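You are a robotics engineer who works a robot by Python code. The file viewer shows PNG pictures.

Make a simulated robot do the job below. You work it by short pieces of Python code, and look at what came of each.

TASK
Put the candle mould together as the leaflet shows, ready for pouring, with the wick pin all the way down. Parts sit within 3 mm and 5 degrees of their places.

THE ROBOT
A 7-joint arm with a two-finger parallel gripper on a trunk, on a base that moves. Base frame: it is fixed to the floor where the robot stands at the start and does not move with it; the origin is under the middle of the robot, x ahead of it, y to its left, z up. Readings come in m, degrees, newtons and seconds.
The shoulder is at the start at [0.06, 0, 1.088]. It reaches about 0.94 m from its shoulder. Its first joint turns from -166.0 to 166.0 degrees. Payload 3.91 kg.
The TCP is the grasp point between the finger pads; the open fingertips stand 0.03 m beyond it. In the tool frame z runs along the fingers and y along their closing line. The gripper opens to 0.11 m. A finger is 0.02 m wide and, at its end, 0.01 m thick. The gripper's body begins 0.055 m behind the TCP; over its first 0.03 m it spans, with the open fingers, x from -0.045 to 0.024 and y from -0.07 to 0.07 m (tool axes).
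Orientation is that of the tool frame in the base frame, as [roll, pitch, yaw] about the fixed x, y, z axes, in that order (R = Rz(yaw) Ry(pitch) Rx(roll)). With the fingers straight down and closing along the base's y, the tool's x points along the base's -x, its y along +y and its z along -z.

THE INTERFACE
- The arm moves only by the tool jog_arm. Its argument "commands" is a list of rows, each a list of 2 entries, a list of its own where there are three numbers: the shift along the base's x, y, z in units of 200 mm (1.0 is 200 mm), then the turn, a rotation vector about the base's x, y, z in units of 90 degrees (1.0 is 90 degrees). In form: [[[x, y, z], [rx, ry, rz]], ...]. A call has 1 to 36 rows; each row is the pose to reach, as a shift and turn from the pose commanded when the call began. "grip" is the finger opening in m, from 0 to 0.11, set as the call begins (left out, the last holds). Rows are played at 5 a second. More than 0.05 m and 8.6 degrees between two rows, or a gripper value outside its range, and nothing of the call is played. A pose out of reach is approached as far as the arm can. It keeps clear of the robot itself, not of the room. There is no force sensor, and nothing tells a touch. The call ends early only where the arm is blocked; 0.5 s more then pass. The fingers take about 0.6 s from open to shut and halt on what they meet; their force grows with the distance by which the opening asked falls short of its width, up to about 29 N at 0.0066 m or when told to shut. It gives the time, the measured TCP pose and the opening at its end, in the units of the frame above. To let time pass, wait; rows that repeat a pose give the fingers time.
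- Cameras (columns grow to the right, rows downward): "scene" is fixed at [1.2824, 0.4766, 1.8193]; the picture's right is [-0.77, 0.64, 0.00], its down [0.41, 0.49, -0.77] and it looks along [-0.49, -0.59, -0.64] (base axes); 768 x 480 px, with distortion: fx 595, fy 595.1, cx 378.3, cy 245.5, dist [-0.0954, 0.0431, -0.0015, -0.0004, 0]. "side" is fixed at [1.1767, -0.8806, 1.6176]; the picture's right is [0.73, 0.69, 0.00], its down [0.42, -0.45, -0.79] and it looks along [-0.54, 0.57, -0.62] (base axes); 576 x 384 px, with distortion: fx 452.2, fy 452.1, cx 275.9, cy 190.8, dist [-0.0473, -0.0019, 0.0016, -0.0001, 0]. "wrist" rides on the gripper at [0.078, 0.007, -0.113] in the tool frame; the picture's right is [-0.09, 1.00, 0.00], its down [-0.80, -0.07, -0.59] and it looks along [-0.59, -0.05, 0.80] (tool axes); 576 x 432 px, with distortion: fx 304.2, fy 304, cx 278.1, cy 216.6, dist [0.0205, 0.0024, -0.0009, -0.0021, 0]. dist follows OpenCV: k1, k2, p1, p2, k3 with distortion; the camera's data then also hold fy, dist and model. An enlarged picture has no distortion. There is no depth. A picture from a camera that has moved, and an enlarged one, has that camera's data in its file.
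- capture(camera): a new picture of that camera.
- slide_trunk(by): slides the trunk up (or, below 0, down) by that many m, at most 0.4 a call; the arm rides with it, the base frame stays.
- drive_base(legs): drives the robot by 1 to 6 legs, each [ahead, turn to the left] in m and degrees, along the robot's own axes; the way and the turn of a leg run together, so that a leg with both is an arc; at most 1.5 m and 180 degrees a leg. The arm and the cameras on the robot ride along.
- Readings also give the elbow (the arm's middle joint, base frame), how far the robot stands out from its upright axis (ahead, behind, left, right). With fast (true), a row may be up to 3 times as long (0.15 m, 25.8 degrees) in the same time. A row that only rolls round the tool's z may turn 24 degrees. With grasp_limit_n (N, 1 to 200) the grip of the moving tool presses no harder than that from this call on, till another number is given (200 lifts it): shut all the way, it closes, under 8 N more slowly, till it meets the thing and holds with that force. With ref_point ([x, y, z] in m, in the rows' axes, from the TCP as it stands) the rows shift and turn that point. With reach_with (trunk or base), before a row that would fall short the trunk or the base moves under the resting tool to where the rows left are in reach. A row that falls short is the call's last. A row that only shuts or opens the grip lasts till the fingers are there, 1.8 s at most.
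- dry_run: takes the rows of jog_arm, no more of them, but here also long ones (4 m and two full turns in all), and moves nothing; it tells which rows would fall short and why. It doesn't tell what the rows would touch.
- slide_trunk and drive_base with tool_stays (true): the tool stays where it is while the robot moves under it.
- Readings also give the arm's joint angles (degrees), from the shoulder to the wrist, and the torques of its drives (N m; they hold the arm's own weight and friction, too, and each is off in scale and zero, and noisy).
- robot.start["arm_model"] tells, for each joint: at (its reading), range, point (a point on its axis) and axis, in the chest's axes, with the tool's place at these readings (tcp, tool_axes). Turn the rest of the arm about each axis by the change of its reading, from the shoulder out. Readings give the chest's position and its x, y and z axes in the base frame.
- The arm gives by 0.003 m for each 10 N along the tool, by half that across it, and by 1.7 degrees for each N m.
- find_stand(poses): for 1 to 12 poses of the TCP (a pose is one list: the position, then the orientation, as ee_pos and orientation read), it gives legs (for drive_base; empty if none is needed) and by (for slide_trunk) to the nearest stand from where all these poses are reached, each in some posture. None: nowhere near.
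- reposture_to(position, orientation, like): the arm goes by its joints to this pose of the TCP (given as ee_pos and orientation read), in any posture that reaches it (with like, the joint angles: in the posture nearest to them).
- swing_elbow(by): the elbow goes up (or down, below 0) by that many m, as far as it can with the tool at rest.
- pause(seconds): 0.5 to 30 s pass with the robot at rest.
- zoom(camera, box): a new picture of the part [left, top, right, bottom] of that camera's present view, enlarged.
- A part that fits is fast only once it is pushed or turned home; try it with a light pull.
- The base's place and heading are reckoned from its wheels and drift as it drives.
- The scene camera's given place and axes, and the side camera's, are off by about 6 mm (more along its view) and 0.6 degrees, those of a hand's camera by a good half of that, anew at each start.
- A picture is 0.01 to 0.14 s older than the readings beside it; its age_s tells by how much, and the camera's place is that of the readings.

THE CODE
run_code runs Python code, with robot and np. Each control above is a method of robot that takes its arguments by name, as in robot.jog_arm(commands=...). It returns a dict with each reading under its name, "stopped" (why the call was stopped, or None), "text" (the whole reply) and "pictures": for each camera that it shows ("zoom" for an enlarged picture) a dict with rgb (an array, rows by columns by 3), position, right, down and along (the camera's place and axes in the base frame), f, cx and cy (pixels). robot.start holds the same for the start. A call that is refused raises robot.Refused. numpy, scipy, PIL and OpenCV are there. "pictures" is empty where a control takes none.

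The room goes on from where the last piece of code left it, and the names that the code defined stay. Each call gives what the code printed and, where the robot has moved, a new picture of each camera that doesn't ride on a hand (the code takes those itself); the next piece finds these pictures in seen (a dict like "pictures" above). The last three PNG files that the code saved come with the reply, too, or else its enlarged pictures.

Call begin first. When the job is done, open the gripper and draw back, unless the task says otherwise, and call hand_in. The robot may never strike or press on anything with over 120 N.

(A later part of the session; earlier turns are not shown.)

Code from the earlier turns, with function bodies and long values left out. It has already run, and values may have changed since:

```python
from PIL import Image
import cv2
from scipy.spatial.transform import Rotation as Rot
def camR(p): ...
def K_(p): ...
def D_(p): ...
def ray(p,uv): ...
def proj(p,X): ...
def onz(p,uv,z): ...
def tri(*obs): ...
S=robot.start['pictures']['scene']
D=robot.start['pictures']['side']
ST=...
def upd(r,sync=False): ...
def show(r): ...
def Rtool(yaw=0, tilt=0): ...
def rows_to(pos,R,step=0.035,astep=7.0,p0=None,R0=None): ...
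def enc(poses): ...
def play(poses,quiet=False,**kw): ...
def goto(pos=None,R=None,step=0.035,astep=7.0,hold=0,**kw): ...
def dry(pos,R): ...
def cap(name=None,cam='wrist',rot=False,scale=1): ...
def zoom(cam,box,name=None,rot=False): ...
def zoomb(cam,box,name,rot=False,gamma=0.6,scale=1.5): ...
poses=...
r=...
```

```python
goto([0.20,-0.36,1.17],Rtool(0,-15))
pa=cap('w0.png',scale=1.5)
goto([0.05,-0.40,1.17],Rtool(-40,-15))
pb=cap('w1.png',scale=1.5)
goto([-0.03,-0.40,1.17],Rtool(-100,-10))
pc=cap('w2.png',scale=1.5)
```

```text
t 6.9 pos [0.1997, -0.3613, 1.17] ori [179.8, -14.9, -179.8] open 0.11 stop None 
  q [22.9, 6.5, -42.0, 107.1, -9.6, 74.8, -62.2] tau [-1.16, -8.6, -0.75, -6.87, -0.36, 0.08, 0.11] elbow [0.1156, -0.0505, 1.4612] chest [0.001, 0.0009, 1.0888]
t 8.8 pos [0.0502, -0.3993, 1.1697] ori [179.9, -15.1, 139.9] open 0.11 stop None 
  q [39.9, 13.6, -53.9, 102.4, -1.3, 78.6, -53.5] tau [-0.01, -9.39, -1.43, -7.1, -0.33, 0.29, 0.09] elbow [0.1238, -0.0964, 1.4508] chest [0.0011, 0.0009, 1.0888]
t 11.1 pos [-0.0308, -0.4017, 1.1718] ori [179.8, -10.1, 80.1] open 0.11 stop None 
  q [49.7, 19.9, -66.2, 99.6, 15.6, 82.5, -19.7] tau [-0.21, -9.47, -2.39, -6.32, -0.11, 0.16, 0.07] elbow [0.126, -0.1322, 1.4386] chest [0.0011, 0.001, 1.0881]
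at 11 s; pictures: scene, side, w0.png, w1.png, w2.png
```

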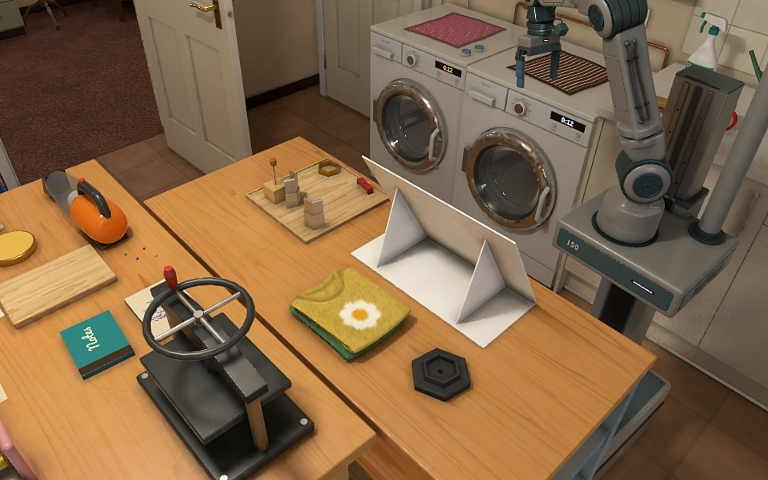

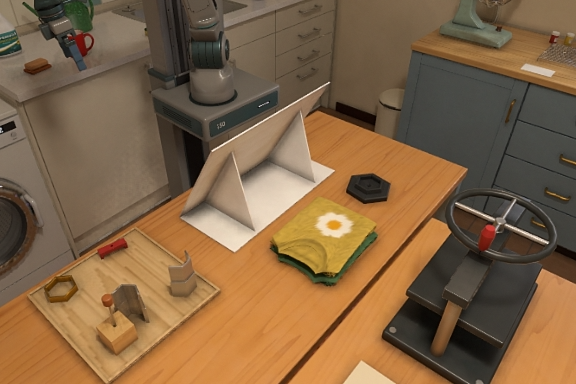

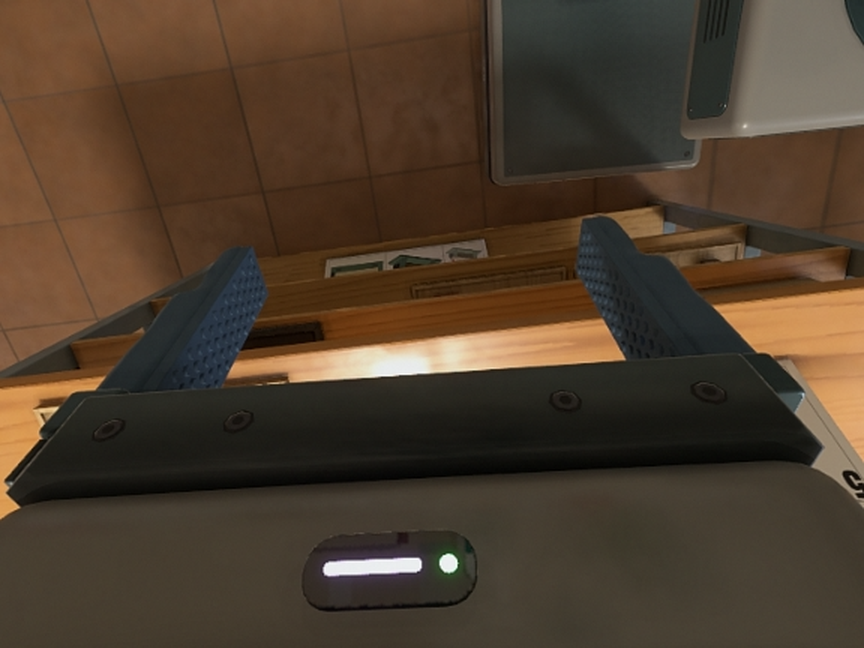

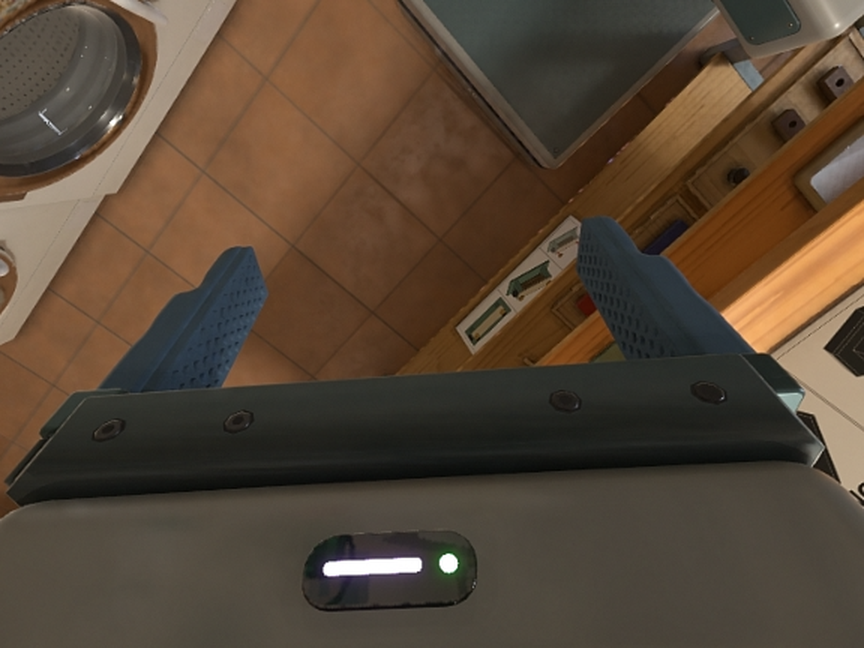

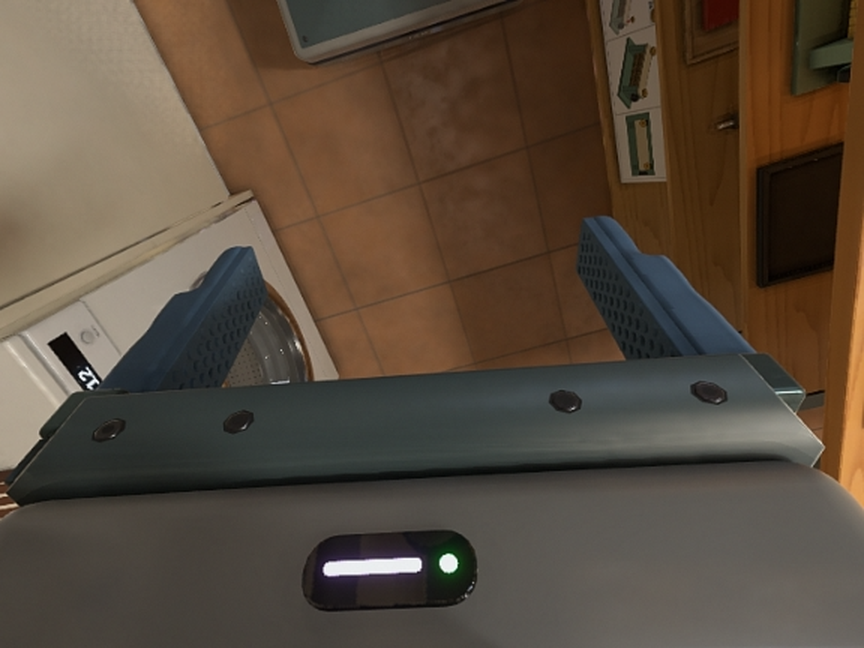

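```python
s=lambda u,v:(u/1.5,v/1.5)
print('base corner',tri((pa,s(494,184)),(pb,s(552,168))))
print('low leaflet corner',tri((pb,s(456,327)),(pc,s(621,182))))
print('shelf corner',tri((pa,s(664,205)),(pb,s(722,52))))
for uv in [(664,205),(480,229),(260,256)]: print('shelf edge',onz(pa,s(*uv),0.12),onz(pa,s(*uv),0.2))
for uv in [(864,277),(400,334),(0,386)]: print('table edge',onz(pa,s(*uv),0.87))
for uv in [(135,0),(230,195),(256,200),(338,378)]: print('cab',onz(pc,s(*uv),0.0),onz(pc,s(*uv),0.1))
for uv in [(238,0),(116,195),(12,340)]: print('washer',onz(pb,s(*uv),0.0))
print('base rear corner',onz(pc,s(303,62),0.25),onz(pc,s(303,62),0.3))
```

```text
base corner (array([ 0.2469, -0.2057,  0.2151]), [0.004009342192082259, 0.004009342192082267])
low leaflet corner (array([ 0.2843, -0.5562,  0.483 ]), [0.00456773844350327, 0.00456773844350345])
shelf corner (array([0.3404, 0.2221, 0.1188]), [0.0010895405944973207, 0.0010895405944973458])
shelf edge [0.3403 0.2203 0.12  ] [0.3276 0.1814 0.2   ]
shelf edge [ 0.3628 -0.2347  0.12  ] [ 0.3486 -0.2428  0.2   ]
shelf edge [ 0.3896 -0.813   0.12  ] [ 0.3736 -0.7818  0.2   ]
table edge [0.304  0.0457 0.87  ]
table edge [ 0.33   -0.3948  0.87  ]
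table edge [ 0.3593 -0.826   0.87  ]
cab [-0.6075  0.0103  0.    ] [-0.5616 -0.0172  0.1   ]
cab [-0.591  -0.4465  0.    ] [-0.5464 -0.4387  0.1   ]
cab [-0.5271 -0.4769 -0.    ] [-0.4874 -0.4669  0.1   ]
cab [-0.5023 -1.0919  0.    ] [-0.4646 -1.0343  0.1   ]
washer [-0.5266 -0.4633  0.    ]
washer [-0.4936 -1.0668  0.    ]
washer [-0.4826 -1.6791  0.    ]
base rear corner [-0.2267 -0.2281  0.25  ] [-0.2165 -0.2338  0.3   ]
at 11 s; pictures: none, as the robot has not moved
```

```python
goto([0.16,-0.29,1.17],Rtool(-30,0))
r=robot.slide_trunk(by=0.07); upd(r,True); show(r)
r=robot.drive_base(legs=[[-0.04,0],[0,-86],[0.34,0]]); upd(r,True); print(r['text'])
```

```text
t 13.8 pos [0.16, -0.2904, 1.17] ori [-180.0, -0.1, 150.1] open 0.11 stop None 
  q [18.0, -15.7, -43.8, 122.2, -11.6, 69.8, -26.8] tau [-0.42, -1.42, 1.64, -7.5, 0.1, 0.06, 0.02] elbow [-0.0212, -0.001, 1.4594] chest [0.0011, 0.001, 1.0881]
t 15.2 pos [0.1594, -0.2896, 1.2389] ori [179.9, -0.1, 150.0] open 0.11 stop None 
  q [16.5, -16.1, -45.0, 122.3, -12.0, 69.7, -26.2] tau [-0.24, -1.43, 2.1, -7.44, -0.09, 0.15, 0.14] elbow [-0.0255, -0.0046, 1.5356] chest [0.0007, 0.0002, 1.1593]
time_s: 21.7
ee_pos: [-0.3097, -0.5167, 1.2404]
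orientation: [179.9, 0.0, 62.7]
opening: 0.11
joint angles: [16.5, -15.9, -45.1, 122.1, -12.0, 69.8, -26.3]
joint torques: [-0.5, -1.3, 1.88, -7.05, 0.1, -0.05, 0.02]
elbow: [-0.0292, -0.3197, 1.5301]
trunk travel left (down, up): [-0.604, 0.006]
robot x, y, heading: [-0.0268, -0.3457, -87.2]
stands out: [0.257, 0.25, 0.258, 0.357]
chest position: [-0.0258, -0.3432, 1.158]
chest axes: [[0.0476, -0.9989, 0.0004], [0.9989, 0.0476, 0.0], [0.0, 0.0004, 1.0]]
at 22 s; pictures: scene, side
```

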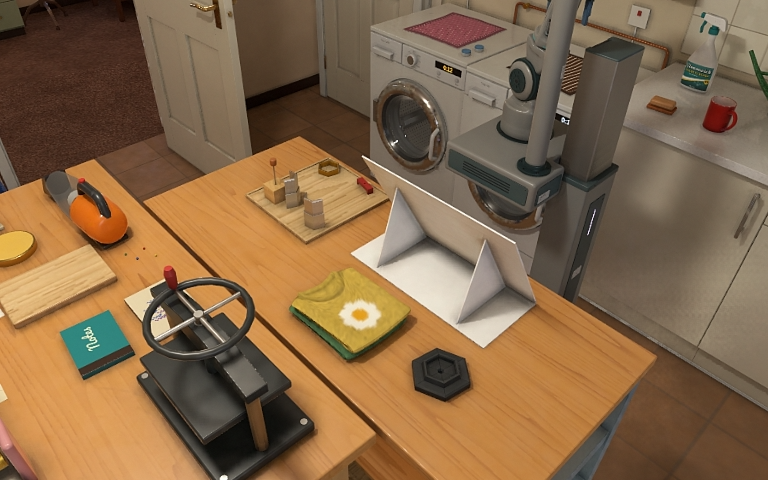

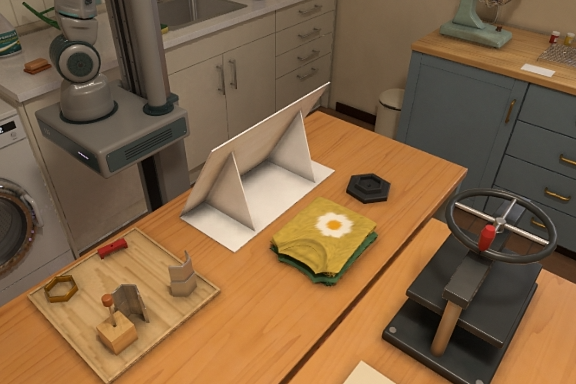

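```python
r=robot.drive_base(legs=[[0,91],[0.10,0]]); upd(r,True); print(r['text'])
for P in ([0.708,-0.018,0.95],[0.708,-0.018,1.12],[0.708,-0.018,1.2],[0.644,-0.725,1.0],[0.644,-0.725,1.15]):
    print(P); dry(P,Rtool(0,0))
```

```text
time_s: 26.9
ee_pos: [0.2492, -0.6227, 1.2405]
orientation: [179.9, -0.1, 152.5]
opening: 0.11
joint angles: [16.5, -15.9, -45.1, 122.1, -11.9, 69.8, -26.3]
joint torques: [-0.7, -1.33, 1.85, -6.92, -0.03, 0.1, 0.11]
elbow: [0.0547, -0.3436, 1.5319]
trunk travel left (down, up): [-0.604, 0.006]
robot x, y, heading: [0.0781, -0.3392, 2.4]
stands out: [0.257, 0.256, 0.258, 0.357]
chest position: [0.0781, -0.3396, 1.1588]
chest axes: [[0.999, 0.0442, -0.0006], [-0.0442, 0.999, 0.0], [0.0006, 0.0, 1.0]]
[0.708, -0.018, 0.95]
every row is in reach
[0.708, -0.018, 1.12]
every row is in reach
[0.708, -0.018, 1.2]
every row is in reach
[0.644, -0.725, 1.0]
every row is in reach
[0.644, -0.725, 1.15]
every row is in reach
at 27 s; pictures: scene, side
```

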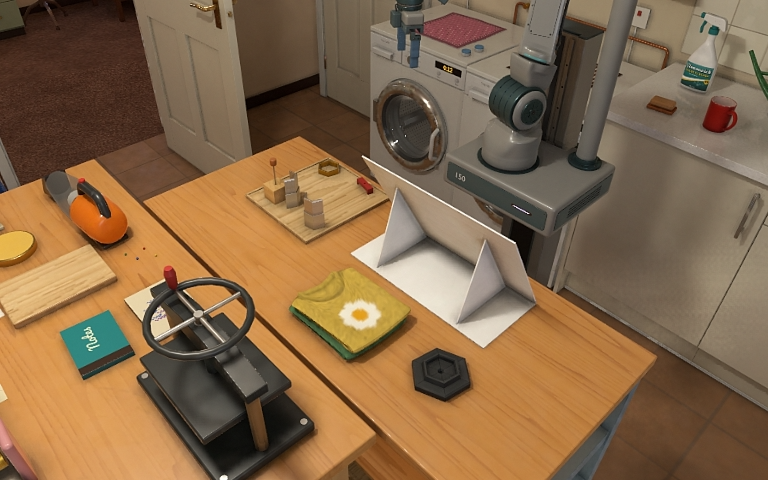

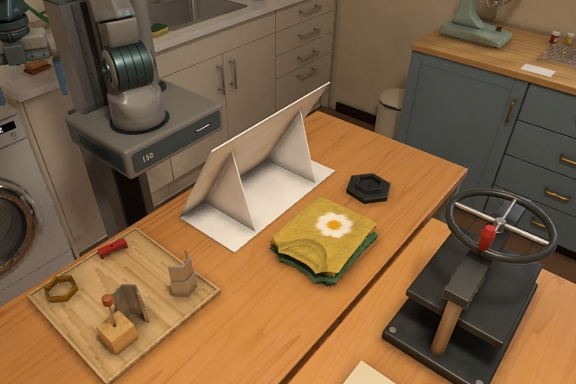

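```python
V=[]
def view(name=None,scale=1.5,tag=''):
    r=robot.capture(camera='wrist'); p=r['pictures']['wrist']
    if 'ee_pos' in r: upd(r)
    p['tcp']=ST['pos'].copy(); p['Rt']=ST['R']; p['tag']=tag; V.append(p)
    if name:
        im=Image.fromarray(p['rgb']); im.resize((int(im.width*scale),int(im.height*scale)),Image.LANCZOS).save(name)
    return p
def around(c,yaw,back,z,tilt=0):
    return np.array([c[0]-back*np.cos(np.radians(yaw)),c[1]-back*np.sin(np.radians(yaw)),z]),Rtool(yaw,tilt)
C=(0.55,-0.67)
goto(*around(C,0,0.07,1.13)); p=view('w0.png',tag='tray')
print(p['Rt'].inv().apply(p['position']-p['tcp']), p['Rt'].inv().apply(camR(p)))
goto(*around(C,-45,0.07,1.13)); view('w1.png',tag='tray')
goto(*around(C,-90,0.05,1.16)); view('w2.png',tag='tray')
```

```text
t 29.0 pos [0.4792, -0.6697, 1.129] ori [-179.7, 0.0, -179.8] open 0.11 stop None 
  q [16.6, 24.6, -38.3, 104.1, 17.6, 57.2, -59.6] tau [-0.59, -14.49, -1.88, -6.15, 0.05, -0.02, 0.05] elbow [0.3108, -0.403, 1.494] chest [0.0761, -0.3388, 1.159]
[ 0.0775  0.0074 -0.1125] [[-0.0889  0.996  -0.0004]
 [-0.8018 -0.0717 -0.5932]
 [-0.591  -0.0523  0.805 ]]
t 30.9 pos [0.5009, -0.6202, 1.1297] ori [-179.9, -0.1, 134.9] open 0.11 stop None 
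  q [1.4, 25.3, -49.2, 107.3, 22.3, 57.6, -12.6] tau [-0.04, -12.87, -2.71, -6.33, 0.08, 0.12, 0.02] elbow [0.3226, -0.3604, 1.4922] chest [0.0763, -0.3388, 1.1593]
t 32.6 pos [0.5498, -0.6194, 1.1596] ori [-179.8, 0.3, 89.9] open 0.11 stop None 
  q [-5.1, 33.1, -59.2, 96.9, 30.2, 67.6, 30.7] tau [-0.66, -14.9, -4.25, -6.23, 0.06, 0.04, 0.03] elbow [0.361, -0.3409, 1.4686] chest [0.0764, -0.3386, 1.159]
at 33 s; pictures: scene, side, w0.png, w1.png, w2.png
```

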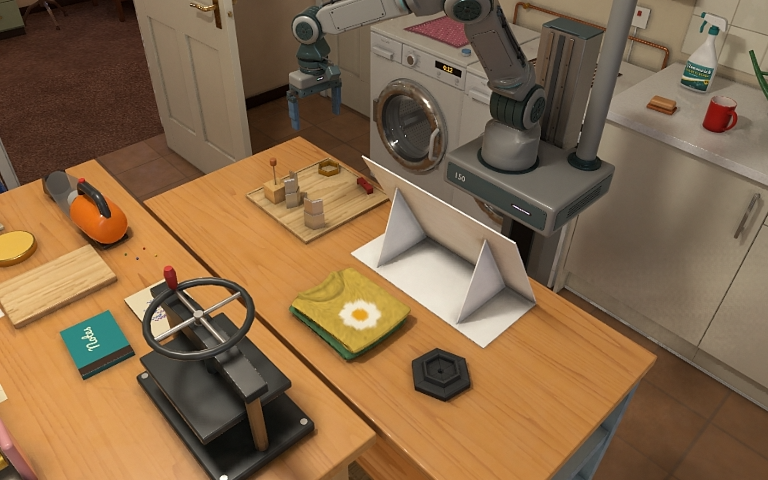

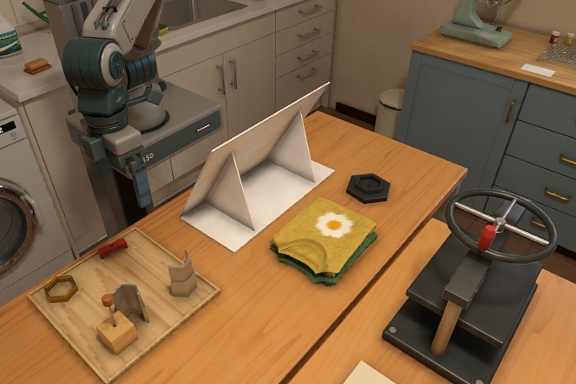

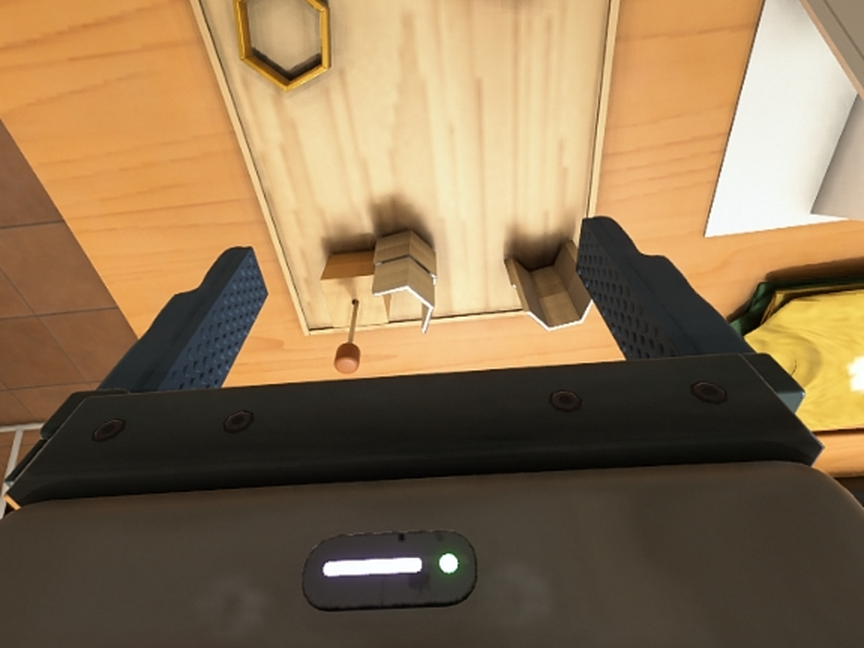

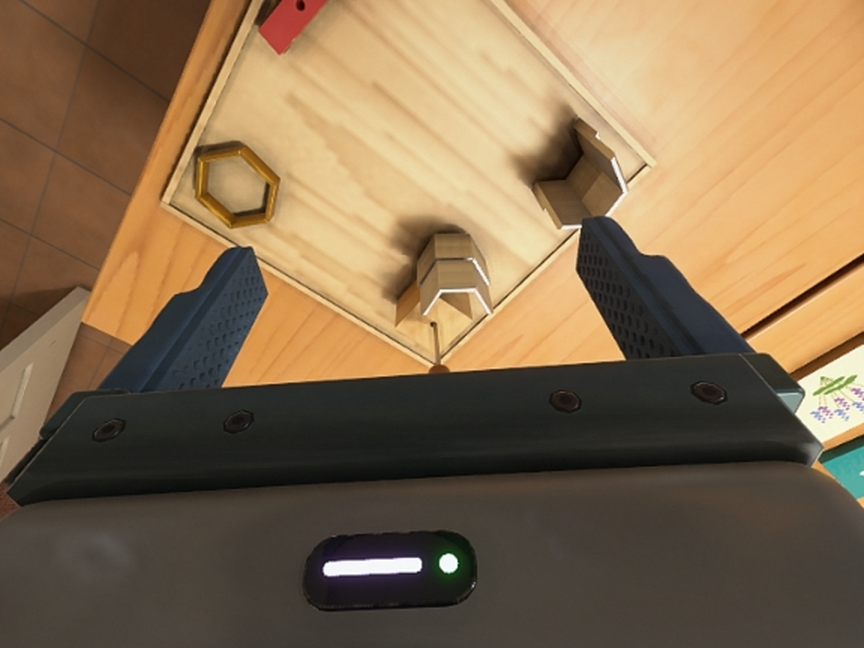

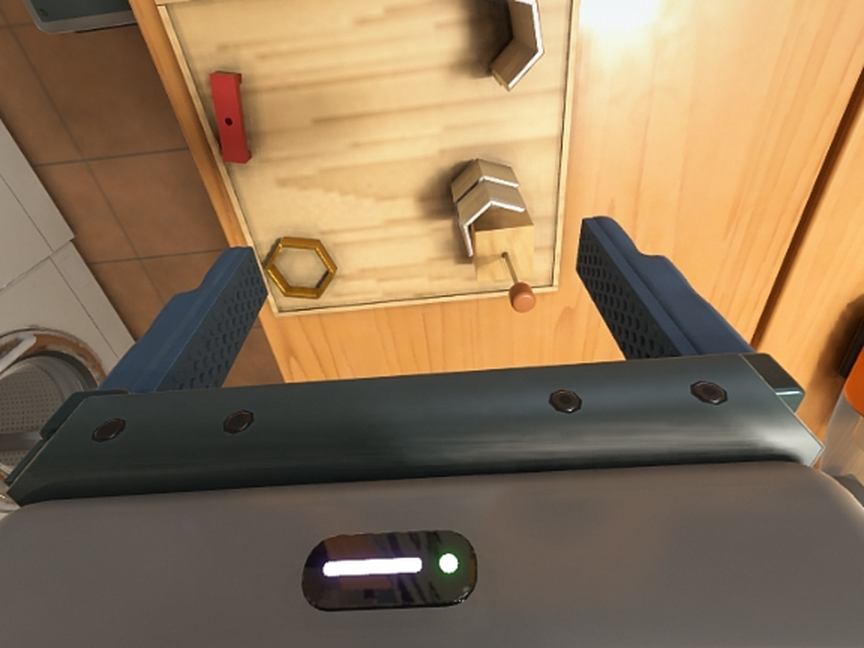

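```python
Xh,e=tri((V[1],s(300,6)),(V[2],s(228,121))); print(Xh,e)
def zv(X,half=48,name=None,tag='',cam='wrist',p=None):
    # enlarged view centred on world point X
    if p is None: p=view(tag=tag) if cam=='wrist' else cap(cam=cam)
    u,v=proj(p,X)[0]; H,W=p['rgb'].shape[:2]; hh=half*H/W
    u=np.clip(u,half,W-half); v=np.clip(v,hh,H-hh)
    z=robot.zoom(camera=cam,box=[int(round(b)) for b in (u-half,v-hh,u+half,v+hh)])['pictures']['zoom']
    z['tcp']=ST['pos'].copy(); z['Rt']=ST['R']; z['tag']=tag; z['cam']=cam
    if name: Image.fromarray(z['rgb']).save(name)
    return z
goto(*around(Xh,-90,0.03,1.03))
z=zv(Xh,name='z0.png'); print({k:v for k,v in z.items() if k!='rgb'}); print(proj(z,Xh)); print({k:v for k,v in V[-1].items() if k!='rgb'})
```

```text
[ 0.4004 -0.6152  0.8851] [0.0014527273679175114, 0.0014527273679174788]
t 34.2 pos [0.4, -0.5841, 1.0308] ori [180.0, 0.2, 90.1] open 0.11 stop None 
  q [-2.5, 26.6, -55.9, 131.6, 36.3, 38.4, 12.1] tau [-1.2, -11.1, -3.4, -4.6, -0.09, 0.17, 0.11] elbow [0.327, -0.3519, 1.4892] chest [0.0765, -0.3388, 1.1591]
{'position': array([ 0.4075, -0.5051,  1.1422]), 'right': array([ 0.9964, -0.0849, -0.0005]), 'down': array([-0.0677, -0.7985,  0.5983]), 'along': array([-0.0512, -0.596 , -0.8014]), 'f': 1825.9, 'cx': 270.2, 'cy': 658.1, 'age_s': 0.132, 'tcp': array([ 0.4   , -0.5841,  1.0308]), 'Rt': Rotation.from_matrix(array([[-0.0017,  1.    ,  0.    ],
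                            [ 1.    ,  0.0017, -0.0035],
                            [-0.0035,  0.    , -1.    ]])), 'tag': '', 'cam': 'wrist'}
[[286.4724 219.052 ]]
{'position': array([ 0.4075, -0.5051,  1.1422]), 'right': array([ 0.9964, -0.0849, -0.0005]), 'down': array([-0.0677, -0.7985,  0.5983]), 'along': array([-0.0512, -0.596 , -0.8014]), 'f': 304.2, 'cx': 278.1, 'cy': 216.6, 'fy': 304.0, 'dist': array([ 0.0205,  0.0024, -0.0009, -0.0021,  0.    ]), 'model': 'radial', 'age_s': 0.132, 'tcp': array([ 0.4   , -0.5841,  1.0308]), 'Rt': Rotation.from_matrix(array([[-0.0017,  1.    ,  0.    ],
                            [ 1.    ,  0.0017, -0.0035],
                            [-0.0035,  0.    , -1.    ]])), 'tag': ''}
at 34 s; pictures: scene, side, z0.png
```

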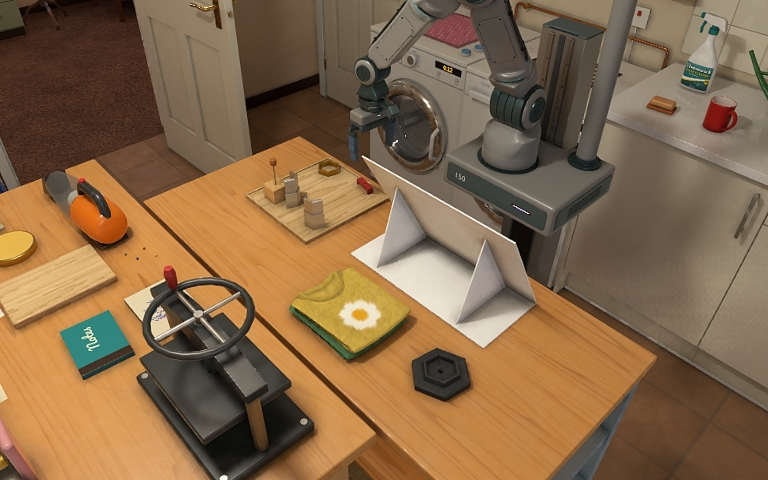

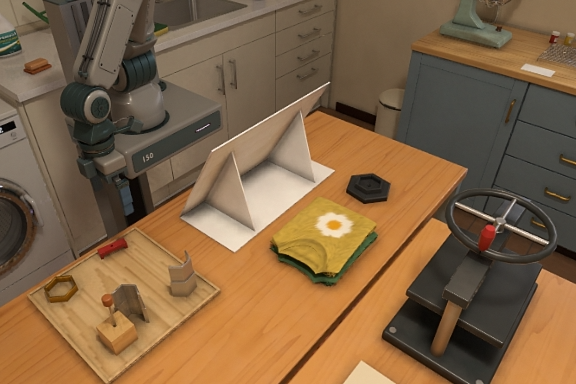

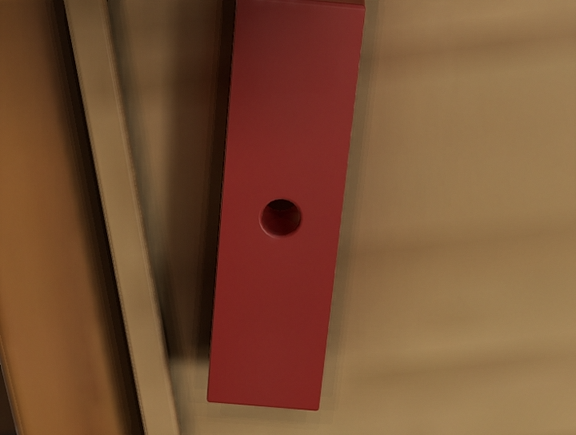

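```python
CAL=[z]
def lookpose(X,yaw,back,lat,z,tilt=0):
    c,s_=np.cos(np.radians(yaw)),np.sin(np.radians(yaw))
    return np.array([X[0]-back*c-lat*s_,X[1]-back*s_+lat*c,z]),Rtool(yaw,tilt)
L=[(-90,0.0,0,0.97,0),(-90,0.03,0.03,0.98,0),(-90,0.03,-0.02,0.98,0),(-120,0.01,0,0.98,0),(-150,0.01,0,0.98,0),(-180,0.01,0,0.98,0),(-180,0.05,0,1.06,0),(-180,0.0,0.08,1.10,0),
   (-135,0.0,0.0,1.12,0),(-90,0.02,0.1,1.12,10),(-45,0.0,0.0,1.12,0),(-45,0.01,0,0.98,0),(0,0.0,0,0.98,0),(0,-0.03,0,1.0,-12),(0,0.0,-0.1,1.10,0),(30,0.01,0,0.99,0),(60,0.01,0,0.99,0),(90,0.01,0,0.98,0),(90,0.06,0,1.0,12),(90,0.08,0,1.10,0)]
for l in L:
    P,R=lookpose(Xh,*l)
    r=robot.dry_run(commands=enc([(P,R)]))
    if 'every row is in reach' not in r['text']: print(l,r['text']); continue
    r=goto(P,R,hold=2,quiet=True)
    if r['stopped']: break
    CAL.append(zv(Xh,half=60 if l[3]<1.0 else 48,tag='cal'))
    print(l,r['ee_pos'],r['orientation'],r['joint angles'])
def mosaic(ims,name,nc=5,w=288):
    ims=[Image.fromarray(i).resize((w,int(w*i.shape[0]/i.shape[1])),Image.LANCZOS) for i in ims]; h=ims[0].height
    M=Image.new('RGB',(nc*w,h*((len(ims)+nc-1)//nc)))
    for i,im in enumerate(ims): M.paste(im,((i%nc)*w,(i//nc)*h))
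    M.save(name)
mosaic([c['rgb'] for c in CAL],'m.png')
```

```text
(-90, 0.0, 0, 0.97, 0) [0.4001, -0.6131, 0.9695] [-179.9, 0.2, 90.1] [11.7, 35.3, -44.0, 129.0, 46.9, 33.0, 0.6]
(-90, 0.03, 0.03, 0.98, 0) [0.4313, -0.5854, 0.9796] [-179.8, 0.2, 90.1] [4.2, 34.4, -45.6, 128.6, 45.1, 34.3, 8.6]
(-90, 0.03, -0.02, 0.98, 0) [0.381, -0.585, 0.9802] [-179.9, 0.2, 90.1] [7.4, 30.8, -46.5, 135.3, 46.2, 30.6, 1.0]
(-120, 0.01, 0, 0.98, 0) [0.4059, -0.6061, 0.9792] [-179.8, 0.2, 59.8] [3.8, 37.7, -52.4, 129.0, 51.5, 38.0, 28.4]
(-150, 0.01, 0, 0.98, 0) [0.4087, -0.6096, 0.9803] [-179.9, 0.1, 30.2] [-0.2, 42.1, -58.4, 128.2, 57.0, 42.9, 53.5]
(-180, 0.01, 0, 0.98, 0) [0.4104, -0.6163, 0.9799] [-179.8, 0.0, -0.1] [-2.8, 47.0, -63.7, 127.3, 62.1, 48.0, 79.5]
(-180, 0.05, 0, 1.06, 0) [0.4495, -0.615, 1.0594] [-179.8, -0.1, 0.1] [-11.3, 42.7, -73.4, 119.8, 50.2, 57.9, 93.1]
(-180, 0.0, 0.08, 1.1, 0) [0.4003, -0.6948, 1.0995] [-179.8, -0.1, 0.1] [2.0, 41.5, -74.8, 112.4, 45.6, 63.7, 85.9]
(-135, 0.0, 0.0, 1.12, 0) [0.3999, -0.6149, 1.1188] [-179.8, 0.0, 45.1] [-14.5, 26.2, -76.9, 122.5, 31.4, 55.6, 57.4]
(-90, 0.02, 0.1, 1.12, 10) [0.5015, -0.5959, 1.1194] [-179.9, 10.2, 89.8] [-17.4, 27.3, -64.0, 115.0, 22.5, 47.6, 35.6]
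(-45, 0.0, 0.0, 1.12, 0) [0.4002, -0.6137, 1.1188] [180.0, 0.2, 135.1] [1.6, 14.0, -53.3, 122.6, 14.8, 49.7, -16.2]
(-45, 0.01, 0, 0.98, 0) [0.3926, -0.6074, 0.9795] [180.0, 0.2, 135.1] [17.4, 30.2, -37.0, 130.6, 37.5, 29.7, -36.6]
(0, 0.0, 0, 0.98, 0) [0.4002, -0.6144, 0.9795] [179.9, 0.0, -179.8] [27.5, 28.1, -25.0, 128.8, 25.4, 27.7, -70.2]
(0, -0.03, 0, 1.0, -12) [0.4299, -0.6152, 1.0005] [179.8, -12.0, 180.0] [13.6, 33.6, -35.2, 118.3, 15.5, 43.5, -55.2]
(0, 0.0, -0.1, 1.1, 0) [0.4007, -0.7144, 1.0996] [-179.8, 0.0, 180.0] [29.1, 24.1, -35.4, 109.6, 17.5, 51.6, -70.5]
(30, 0.01, 0, 0.99, 0) [0.392, -0.6204, 0.9883] [-179.9, 0.3, -149.7] [31.4, 26.0, -22.2, 129.2, 21.2, 28.0, -98.1]
(60, 0.01, 0, 0.99, 0) [0.3965, -0.6247, 0.9899] [-179.9, 0.2, -120.0] [38.3, 25.4, -14.2, 128.0, 13.3, 28.0, -120.4]
(90, 0.01, 0, 0.98, 0) [0.4002, -0.6252, 0.9789] [-179.8, -0.2, -90.0] [44.0, 26.6, -7.1, 127.6, 7.4, 26.0, -144.5]
(90, 0.06, 0, 1.0, 12) [0.4002, -0.6755, 0.9995] [-179.9, 12.3, -90.2] [55.9, 31.5, -2.6, 113.1, 11.6, 46.2, -154.4]
(90, 0.08, 0, 1.1, 0) [0.4, -0.6958, 1.0996] [-179.7, 0.1, -90.0] [51.0, 18.7, -6.5, 112.8, 3.2, 48.6, -146.7]
at 63 s; pictures: scene, side, m.png
```

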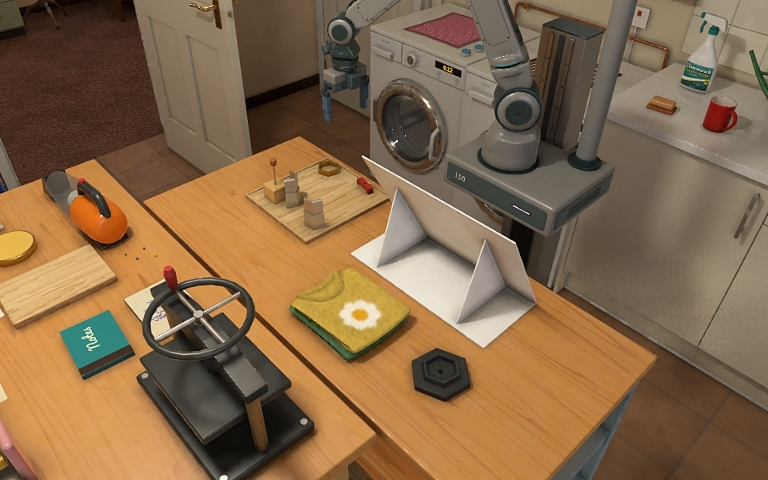

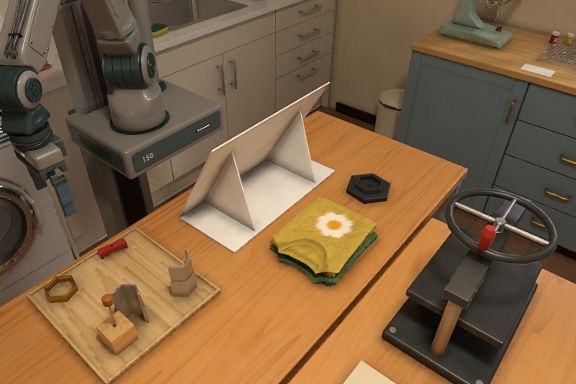

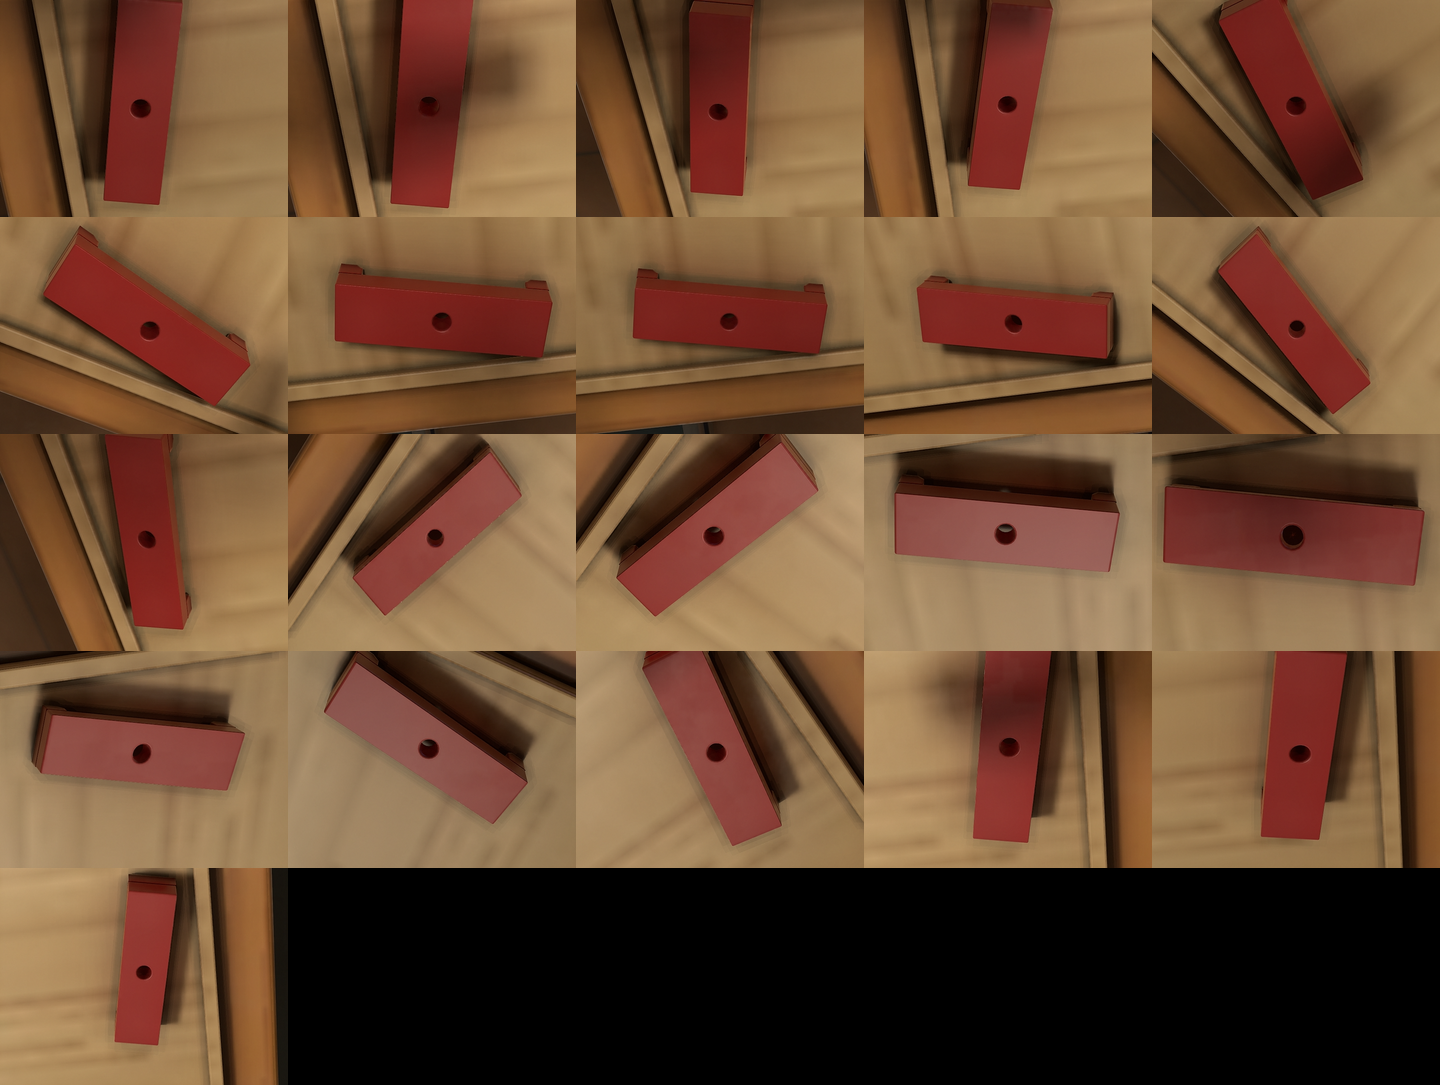

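```python
from scipy.optimize import least_squares, minimize
from scipy.ndimage import map_coordinates, gaussian_filter
th=np.linspace(0,2*np.pi,60,endpoint=False); U=np.c_[np.cos(th),np.sin(th),0*th]
init=[(141,108),(429,105),(718,112),(1007,104),(1296,105),(150,330),(442,321),(729,321),(1013,323),(1297,328),(147,539),(435,538),(714,536),(1005,534),(1292,537),(142,753),(428,749),(716,752),(1009,747),(1299,753),(144,972)]
obs=[];dbg=[]
for i,c in enumerate(CAL):
    g=gaussian_filter(np.log(c['rgb'].astype(float)+10),(0.8,0.8,0))
    uv=np.array([(init[i][0]-288*(i%5))*2,(init[i][1]-217*(i//5))*2]); X0=onz(c,uv,Xh[2])
    def sc(x):
        X=X0+np.array([x[0],x[1],0])*1e-3
        a=proj(c,X+U*(x[2]-0.2)*1e-3);b=proj(c,X+U*(x[2]+0.2)*1e-3)
        d=np.stack([map_coordinates(g[...,k],[b[:,1],b[:,0]],order=1)-map_coordinates(g[...,k],[a[:,1],a[:,0]],order=1) for k in range(3)])
        return -np.mean(np.sqrt(np.linalg.norm(d,axis=0)))
    best=min(((sc([a,b,3.0]),a,b) for a in np.arange(-.6,.61,.15) for b in np.arange(-.6,.61,.15)))
    o=minimize(sc,[best[1],best[2],3.0],method='Nelder-Mead',options={'initial_simplex':np.array([best[1],best[2],3.0])+np.vstack([np.zeros(3),np.eye(3)*0.1])})
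    X=X0+np.array([o.x[0],o.x[1],0])*1e-3; uv=proj(c,X)[0]; obs.append(uv); print(i,X,round(o.x[2],2))
    im=c['rgb'].copy()
    for q in proj(c,X+U*o.x[2]*1e-3)[::3]: im[int(round(q[1])),int(round(q[0]))]=(0,255,0)
    u,v=uv.astype(int); dbg.append(im[v-36:v+36,u-36:u+36])
mosaic(dbg,'m.png',7,180)
def corr(p,x):
    # x: rotvec (camera axes, rad), shift (camera axes, m)
    q=dict(p); Rc=camR(p); Rn=Rot.from_rotvec(x[:3]).as_matrix()@Rc
    q['right'],q['down'],q['along']=Rn; q['position']=np.array(p['position'])+Rc.T@x[3:6]; return q
def res(x,prior=True):
    out=[]
    for c,uv in zip(CAL,obs):
        q=corr(c,x); d=np.linalg.norm(q['position']-x[6:9]); out+=list((proj(q,x[6:9])[0]-uv)/c['f']*d/0.0003)
    if prior: out+=list(x[:3]/np.radians(0.5))+list(x[3:6]/0.004)
    return np.array(out)
o=least_squares(res,np.r_[np.zeros(6),Xh],x_scale=1e-3); HE=o.x[:6].copy()
print('rot deg',np.degrees(o.x[:3]),'shift',o.x[3:6],'X',o.x[6:]); print((res(o.x,False)*0.3).reshape(-1,2).round(2).T)
cov=np.linalg.inv(o.jac.T@o.jac); print(np.sqrt(np.diag(cov)))
```

```text
0 [ 0.3996 -0.6149  0.8851] 2.92
1 [ 0.3997 -0.6146  0.8851] 2.73
2 [ 0.3998 -0.616   0.8851] 2.91
3 [ 0.4004 -0.6135  0.8851] 2.91
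4 [ 0.4007 -0.6149  0.8851] 2.92
5 [ 0.3997 -0.6172  0.8851] 2.9
6 [ 0.4015 -0.6179  0.8851] 2.9
7 [ 0.4011 -0.6183  0.8851] 2.89
8 [ 0.4013 -0.617   0.8851] 2.93
9 [ 0.3995 -0.6168  0.8851] 2.91
10 [ 0.4016 -0.6147  0.8851] 2.88
11 [ 0.4001 -0.6139  0.8851] 2.96
12 [ 0.3982 -0.615   0.8851] 2.97
13 [ 0.3976 -0.6159  0.8851] 2.99
14 [ 0.3991 -0.6165  0.8851] 3.01
15 [ 0.3983 -0.6165  0.8851] 2.92
16 [ 0.3976 -0.6173  0.8851] 2.99
17 [ 0.3997 -0.6176  0.8851] 2.92
18 [ 0.3995 -0.6186  0.8851] 2.93
19 [ 0.3994 -0.6176  0.8851] 2.9
20 [ 0.3999 -0.6174  0.8851] 2.91
rot deg [-0.1791  0.1072  0.191 ] shift [0.0004 0.0012 0.0016] X [ 0.3996 -0.6166  0.8835]
[[ 0.5   0.31  0.07 -0.5   0.28 -0.46 -1.   -1.21  0.74  0.62 -0.67 -1.51  0.29 -0.34  0.31  0.53 -0.02  0.94  0.27  0.04  0.82]
 [ 0.24  0.28 -1.14  1.38  0.36 -1.8   0.37  0.23  0.42 -1.54  0.46  0.74  0.53  0.5  -0.6   0.56  0.54 -0.78  0.42 -0.92 -0.32]]
[0.0012 0.0012 0.0013 0.0003 0.0005 0.0009 0.0001 0.0001 0.0009]
at 63 s; pictures: m.png
```

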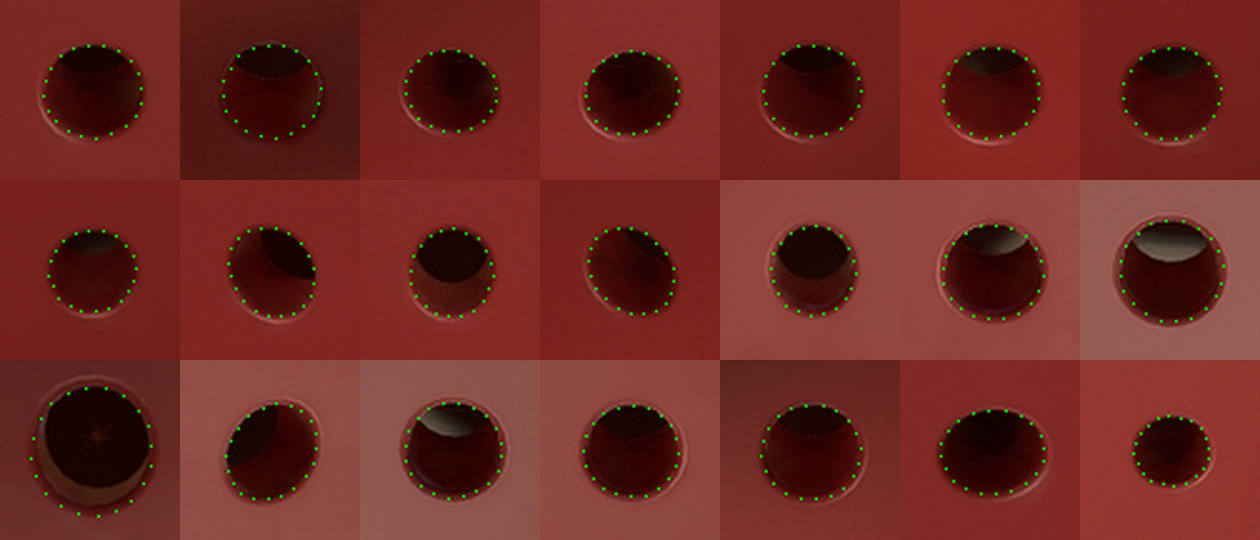

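```python
_view=view
def fix(p): 
    q=corr(p,HE); q['fixed']=True; return q
def view(name=None,scale=1.5,tag=''):
    return fix(_view(name,scale,tag))
def zv(X,half=48,name=None,tag='',cam='wrist',gamma=0.7,scale=1.5):
    p=view(tag=tag) if cam=='wrist' else cap(cam=cam)
    u,v=proj(p,X)[0]; H,W=p['rgb'].shape[:2]; hh=half*H/W
    u=np.clip(u,half,W-half); v=np.clip(v,hh,H-hh)
    z=robot.zoom(camera=cam,box=[int(round(b)) for b in (u-half,v-hh,u+half,v+hh)])['pictures']['zoom']
    z['tcp']=ST['pos'].copy(); z['Rt']=ST['R']; z['tag']=tag; z['cam']=cam; z['open']=ST['last']['opening']
    if cam=='wrist': z=fix(z)
    if name: save(z,name,gamma,scale)
    return z
def save(z,name,gamma=0.7,scale=1.5,segs=None,pts=None):
    a=(255*(z['rgb']/255.)**gamma).astype(np.uint8)
    a=cv2.resize(a,None,fx=scale,fy=scale,interpolation=cv2.INTER_CUBIC)
    f=lambda X:((proj(z,X)+0.5)*scale-0.5)
    if segs is not None:
        for sg in segs:
            q=f(np.array(sg)); cv2.line(a,tuple(int(t) for t in np.round(q[0]*16)),tuple(int(t) for t in np.round(q[1]*16)),(0,255,0),1,cv2.LINE_AA,4)
    if pts is not None:
        for q in f(np.array(pts)): cv2.circle(a,tuple(int(t) for t in np.round(q*16)),32,(0,255,255),-1,cv2.LINE_AA,4)
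    if name: Image.fromarray(a).save(name)
    return a
s=lambda u,v:((u+0.5)/1.5-0.5,(v+0.5)/1.5-0.5)
W0,W1,W2=[fix(v) for v in V[:3]]
print('knob',tri((W0,s(347,358)),(W2,s(522,297))))
print('blockhole',tri((W0,s(355,301)),(W1,s(433,324)),(W2,s(505,256))))
print('shellB v',tri((W0,s(409,287)),(W1,s(441,290)),(W2,s(492,203))))
print('shellB v2',tri((W0,s(432,306)),(W1,s(476,290)),(W2,s(524,209))))
print('shellA',tri((W0,s(549,329)),(W1,s(626,191)),(W2,s(541,52))))
print('ring',tri((W1,s(236,186)),(W2,s(300,268))))
```

```text
knob (array([ 0.6175, -0.7339,  0.9833]), [0.00018188068042219205, 0.0001818806804222309])
blockhole (array([ 0.6152, -0.7367,  0.912 ]), [0.0012735433676235202, 0.0010583618308924805, 0.00024693630392744285])
shellB v (array([ 0.5978, -0.6911,  0.9213]), [0.003445669394358749, 0.011295010260714056, 0.008302041370250368])
shellB v2 (array([ 0.6162, -0.6781,  0.932 ]), [0.00938655765851055, 0.005506464037833155, 0.01156097433386627])
shellA (array([ 0.6272, -0.5712,  0.9477]), [0.006844087550866703, 0.015847655993617902, 0.009288885385718256])
ring (array([ 0.4218, -0.7519,  0.8805]), [0.0011692788215862979, 0.0011692788215864993])
at 63 s; pictures: none, as the robot has not moved
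```

```python
SA=np.array([0.628,-0.565,0.915]); SB=np.array([0.592,-0.685,0.915])
print(onz(W0,s(549,329),0.955),onz(W0,s(409,287),0.955),onz(W0,s(432,306),0.955))
A_=[];B_=[]
goto(*lookpose(SA,0,0.04,0,1.06),hold=2); A_.append(zv(SA,85,'a0.png'))
goto(*lookpose(SA,-70,0.03,0,1.06),hold=2); A_.append(zv(SA,85,'a1.png'))
goto(*lookpose(SA,70,0.03,0,1.06),hold=2); A_.append(zv(SA,85,'a2.png'))
```

```text
[ 0.624  -0.5797  0.955 ] [ 0.5773 -0.6849  0.955 ] [ 0.5953 -0.6692  0.955 ]
t 65.7 pos [0.5878, -0.5657, 1.0604] ori [179.9, -0.1, 179.8] open 0.11 stop None 
  q [13.5, 31.3, -21.1, 102.2, 14.3, 49.3, -38.5] tau [-0.36, -17.59, -1.32, -5.75, 0.06, -0.05, 0.02] elbow [0.3569, -0.3923, 1.467] chest [0.0773, -0.3401, 1.1589]
t 68.4 pos [0.6181, -0.5369, 1.06] ori [180.0, -0.1, 109.8] open 0.11 stop None 
  q [-1.9, 36.6, -37.5, 99.1, 26.9, 53.6, 26.2] tau [-0.52, -17.95, -2.97, -5.65, 0.04, 0.11, 0.01] elbow [0.3886, -0.3366, 1.4445] chest [0.0776, -0.3398, 1.1583]
t 73.0 pos [0.6175, -0.5935, 1.0601] ori [179.8, 0.0, -109.7] open 0.11 stop None 
  q [27.9, 34.6, -3.7, 93.5, 2.5, 52.0, -100.3] tau [-1.04, -18.74, -0.42, -6.78, 0.03, 0.07, 0.13] elbow [0.3625, -0.4451, 1.4513] chest [0.0766, -0.3389, 1.1591]
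at 73 s; pictures: scene, side, a0.png, a1.png, a2.png
```

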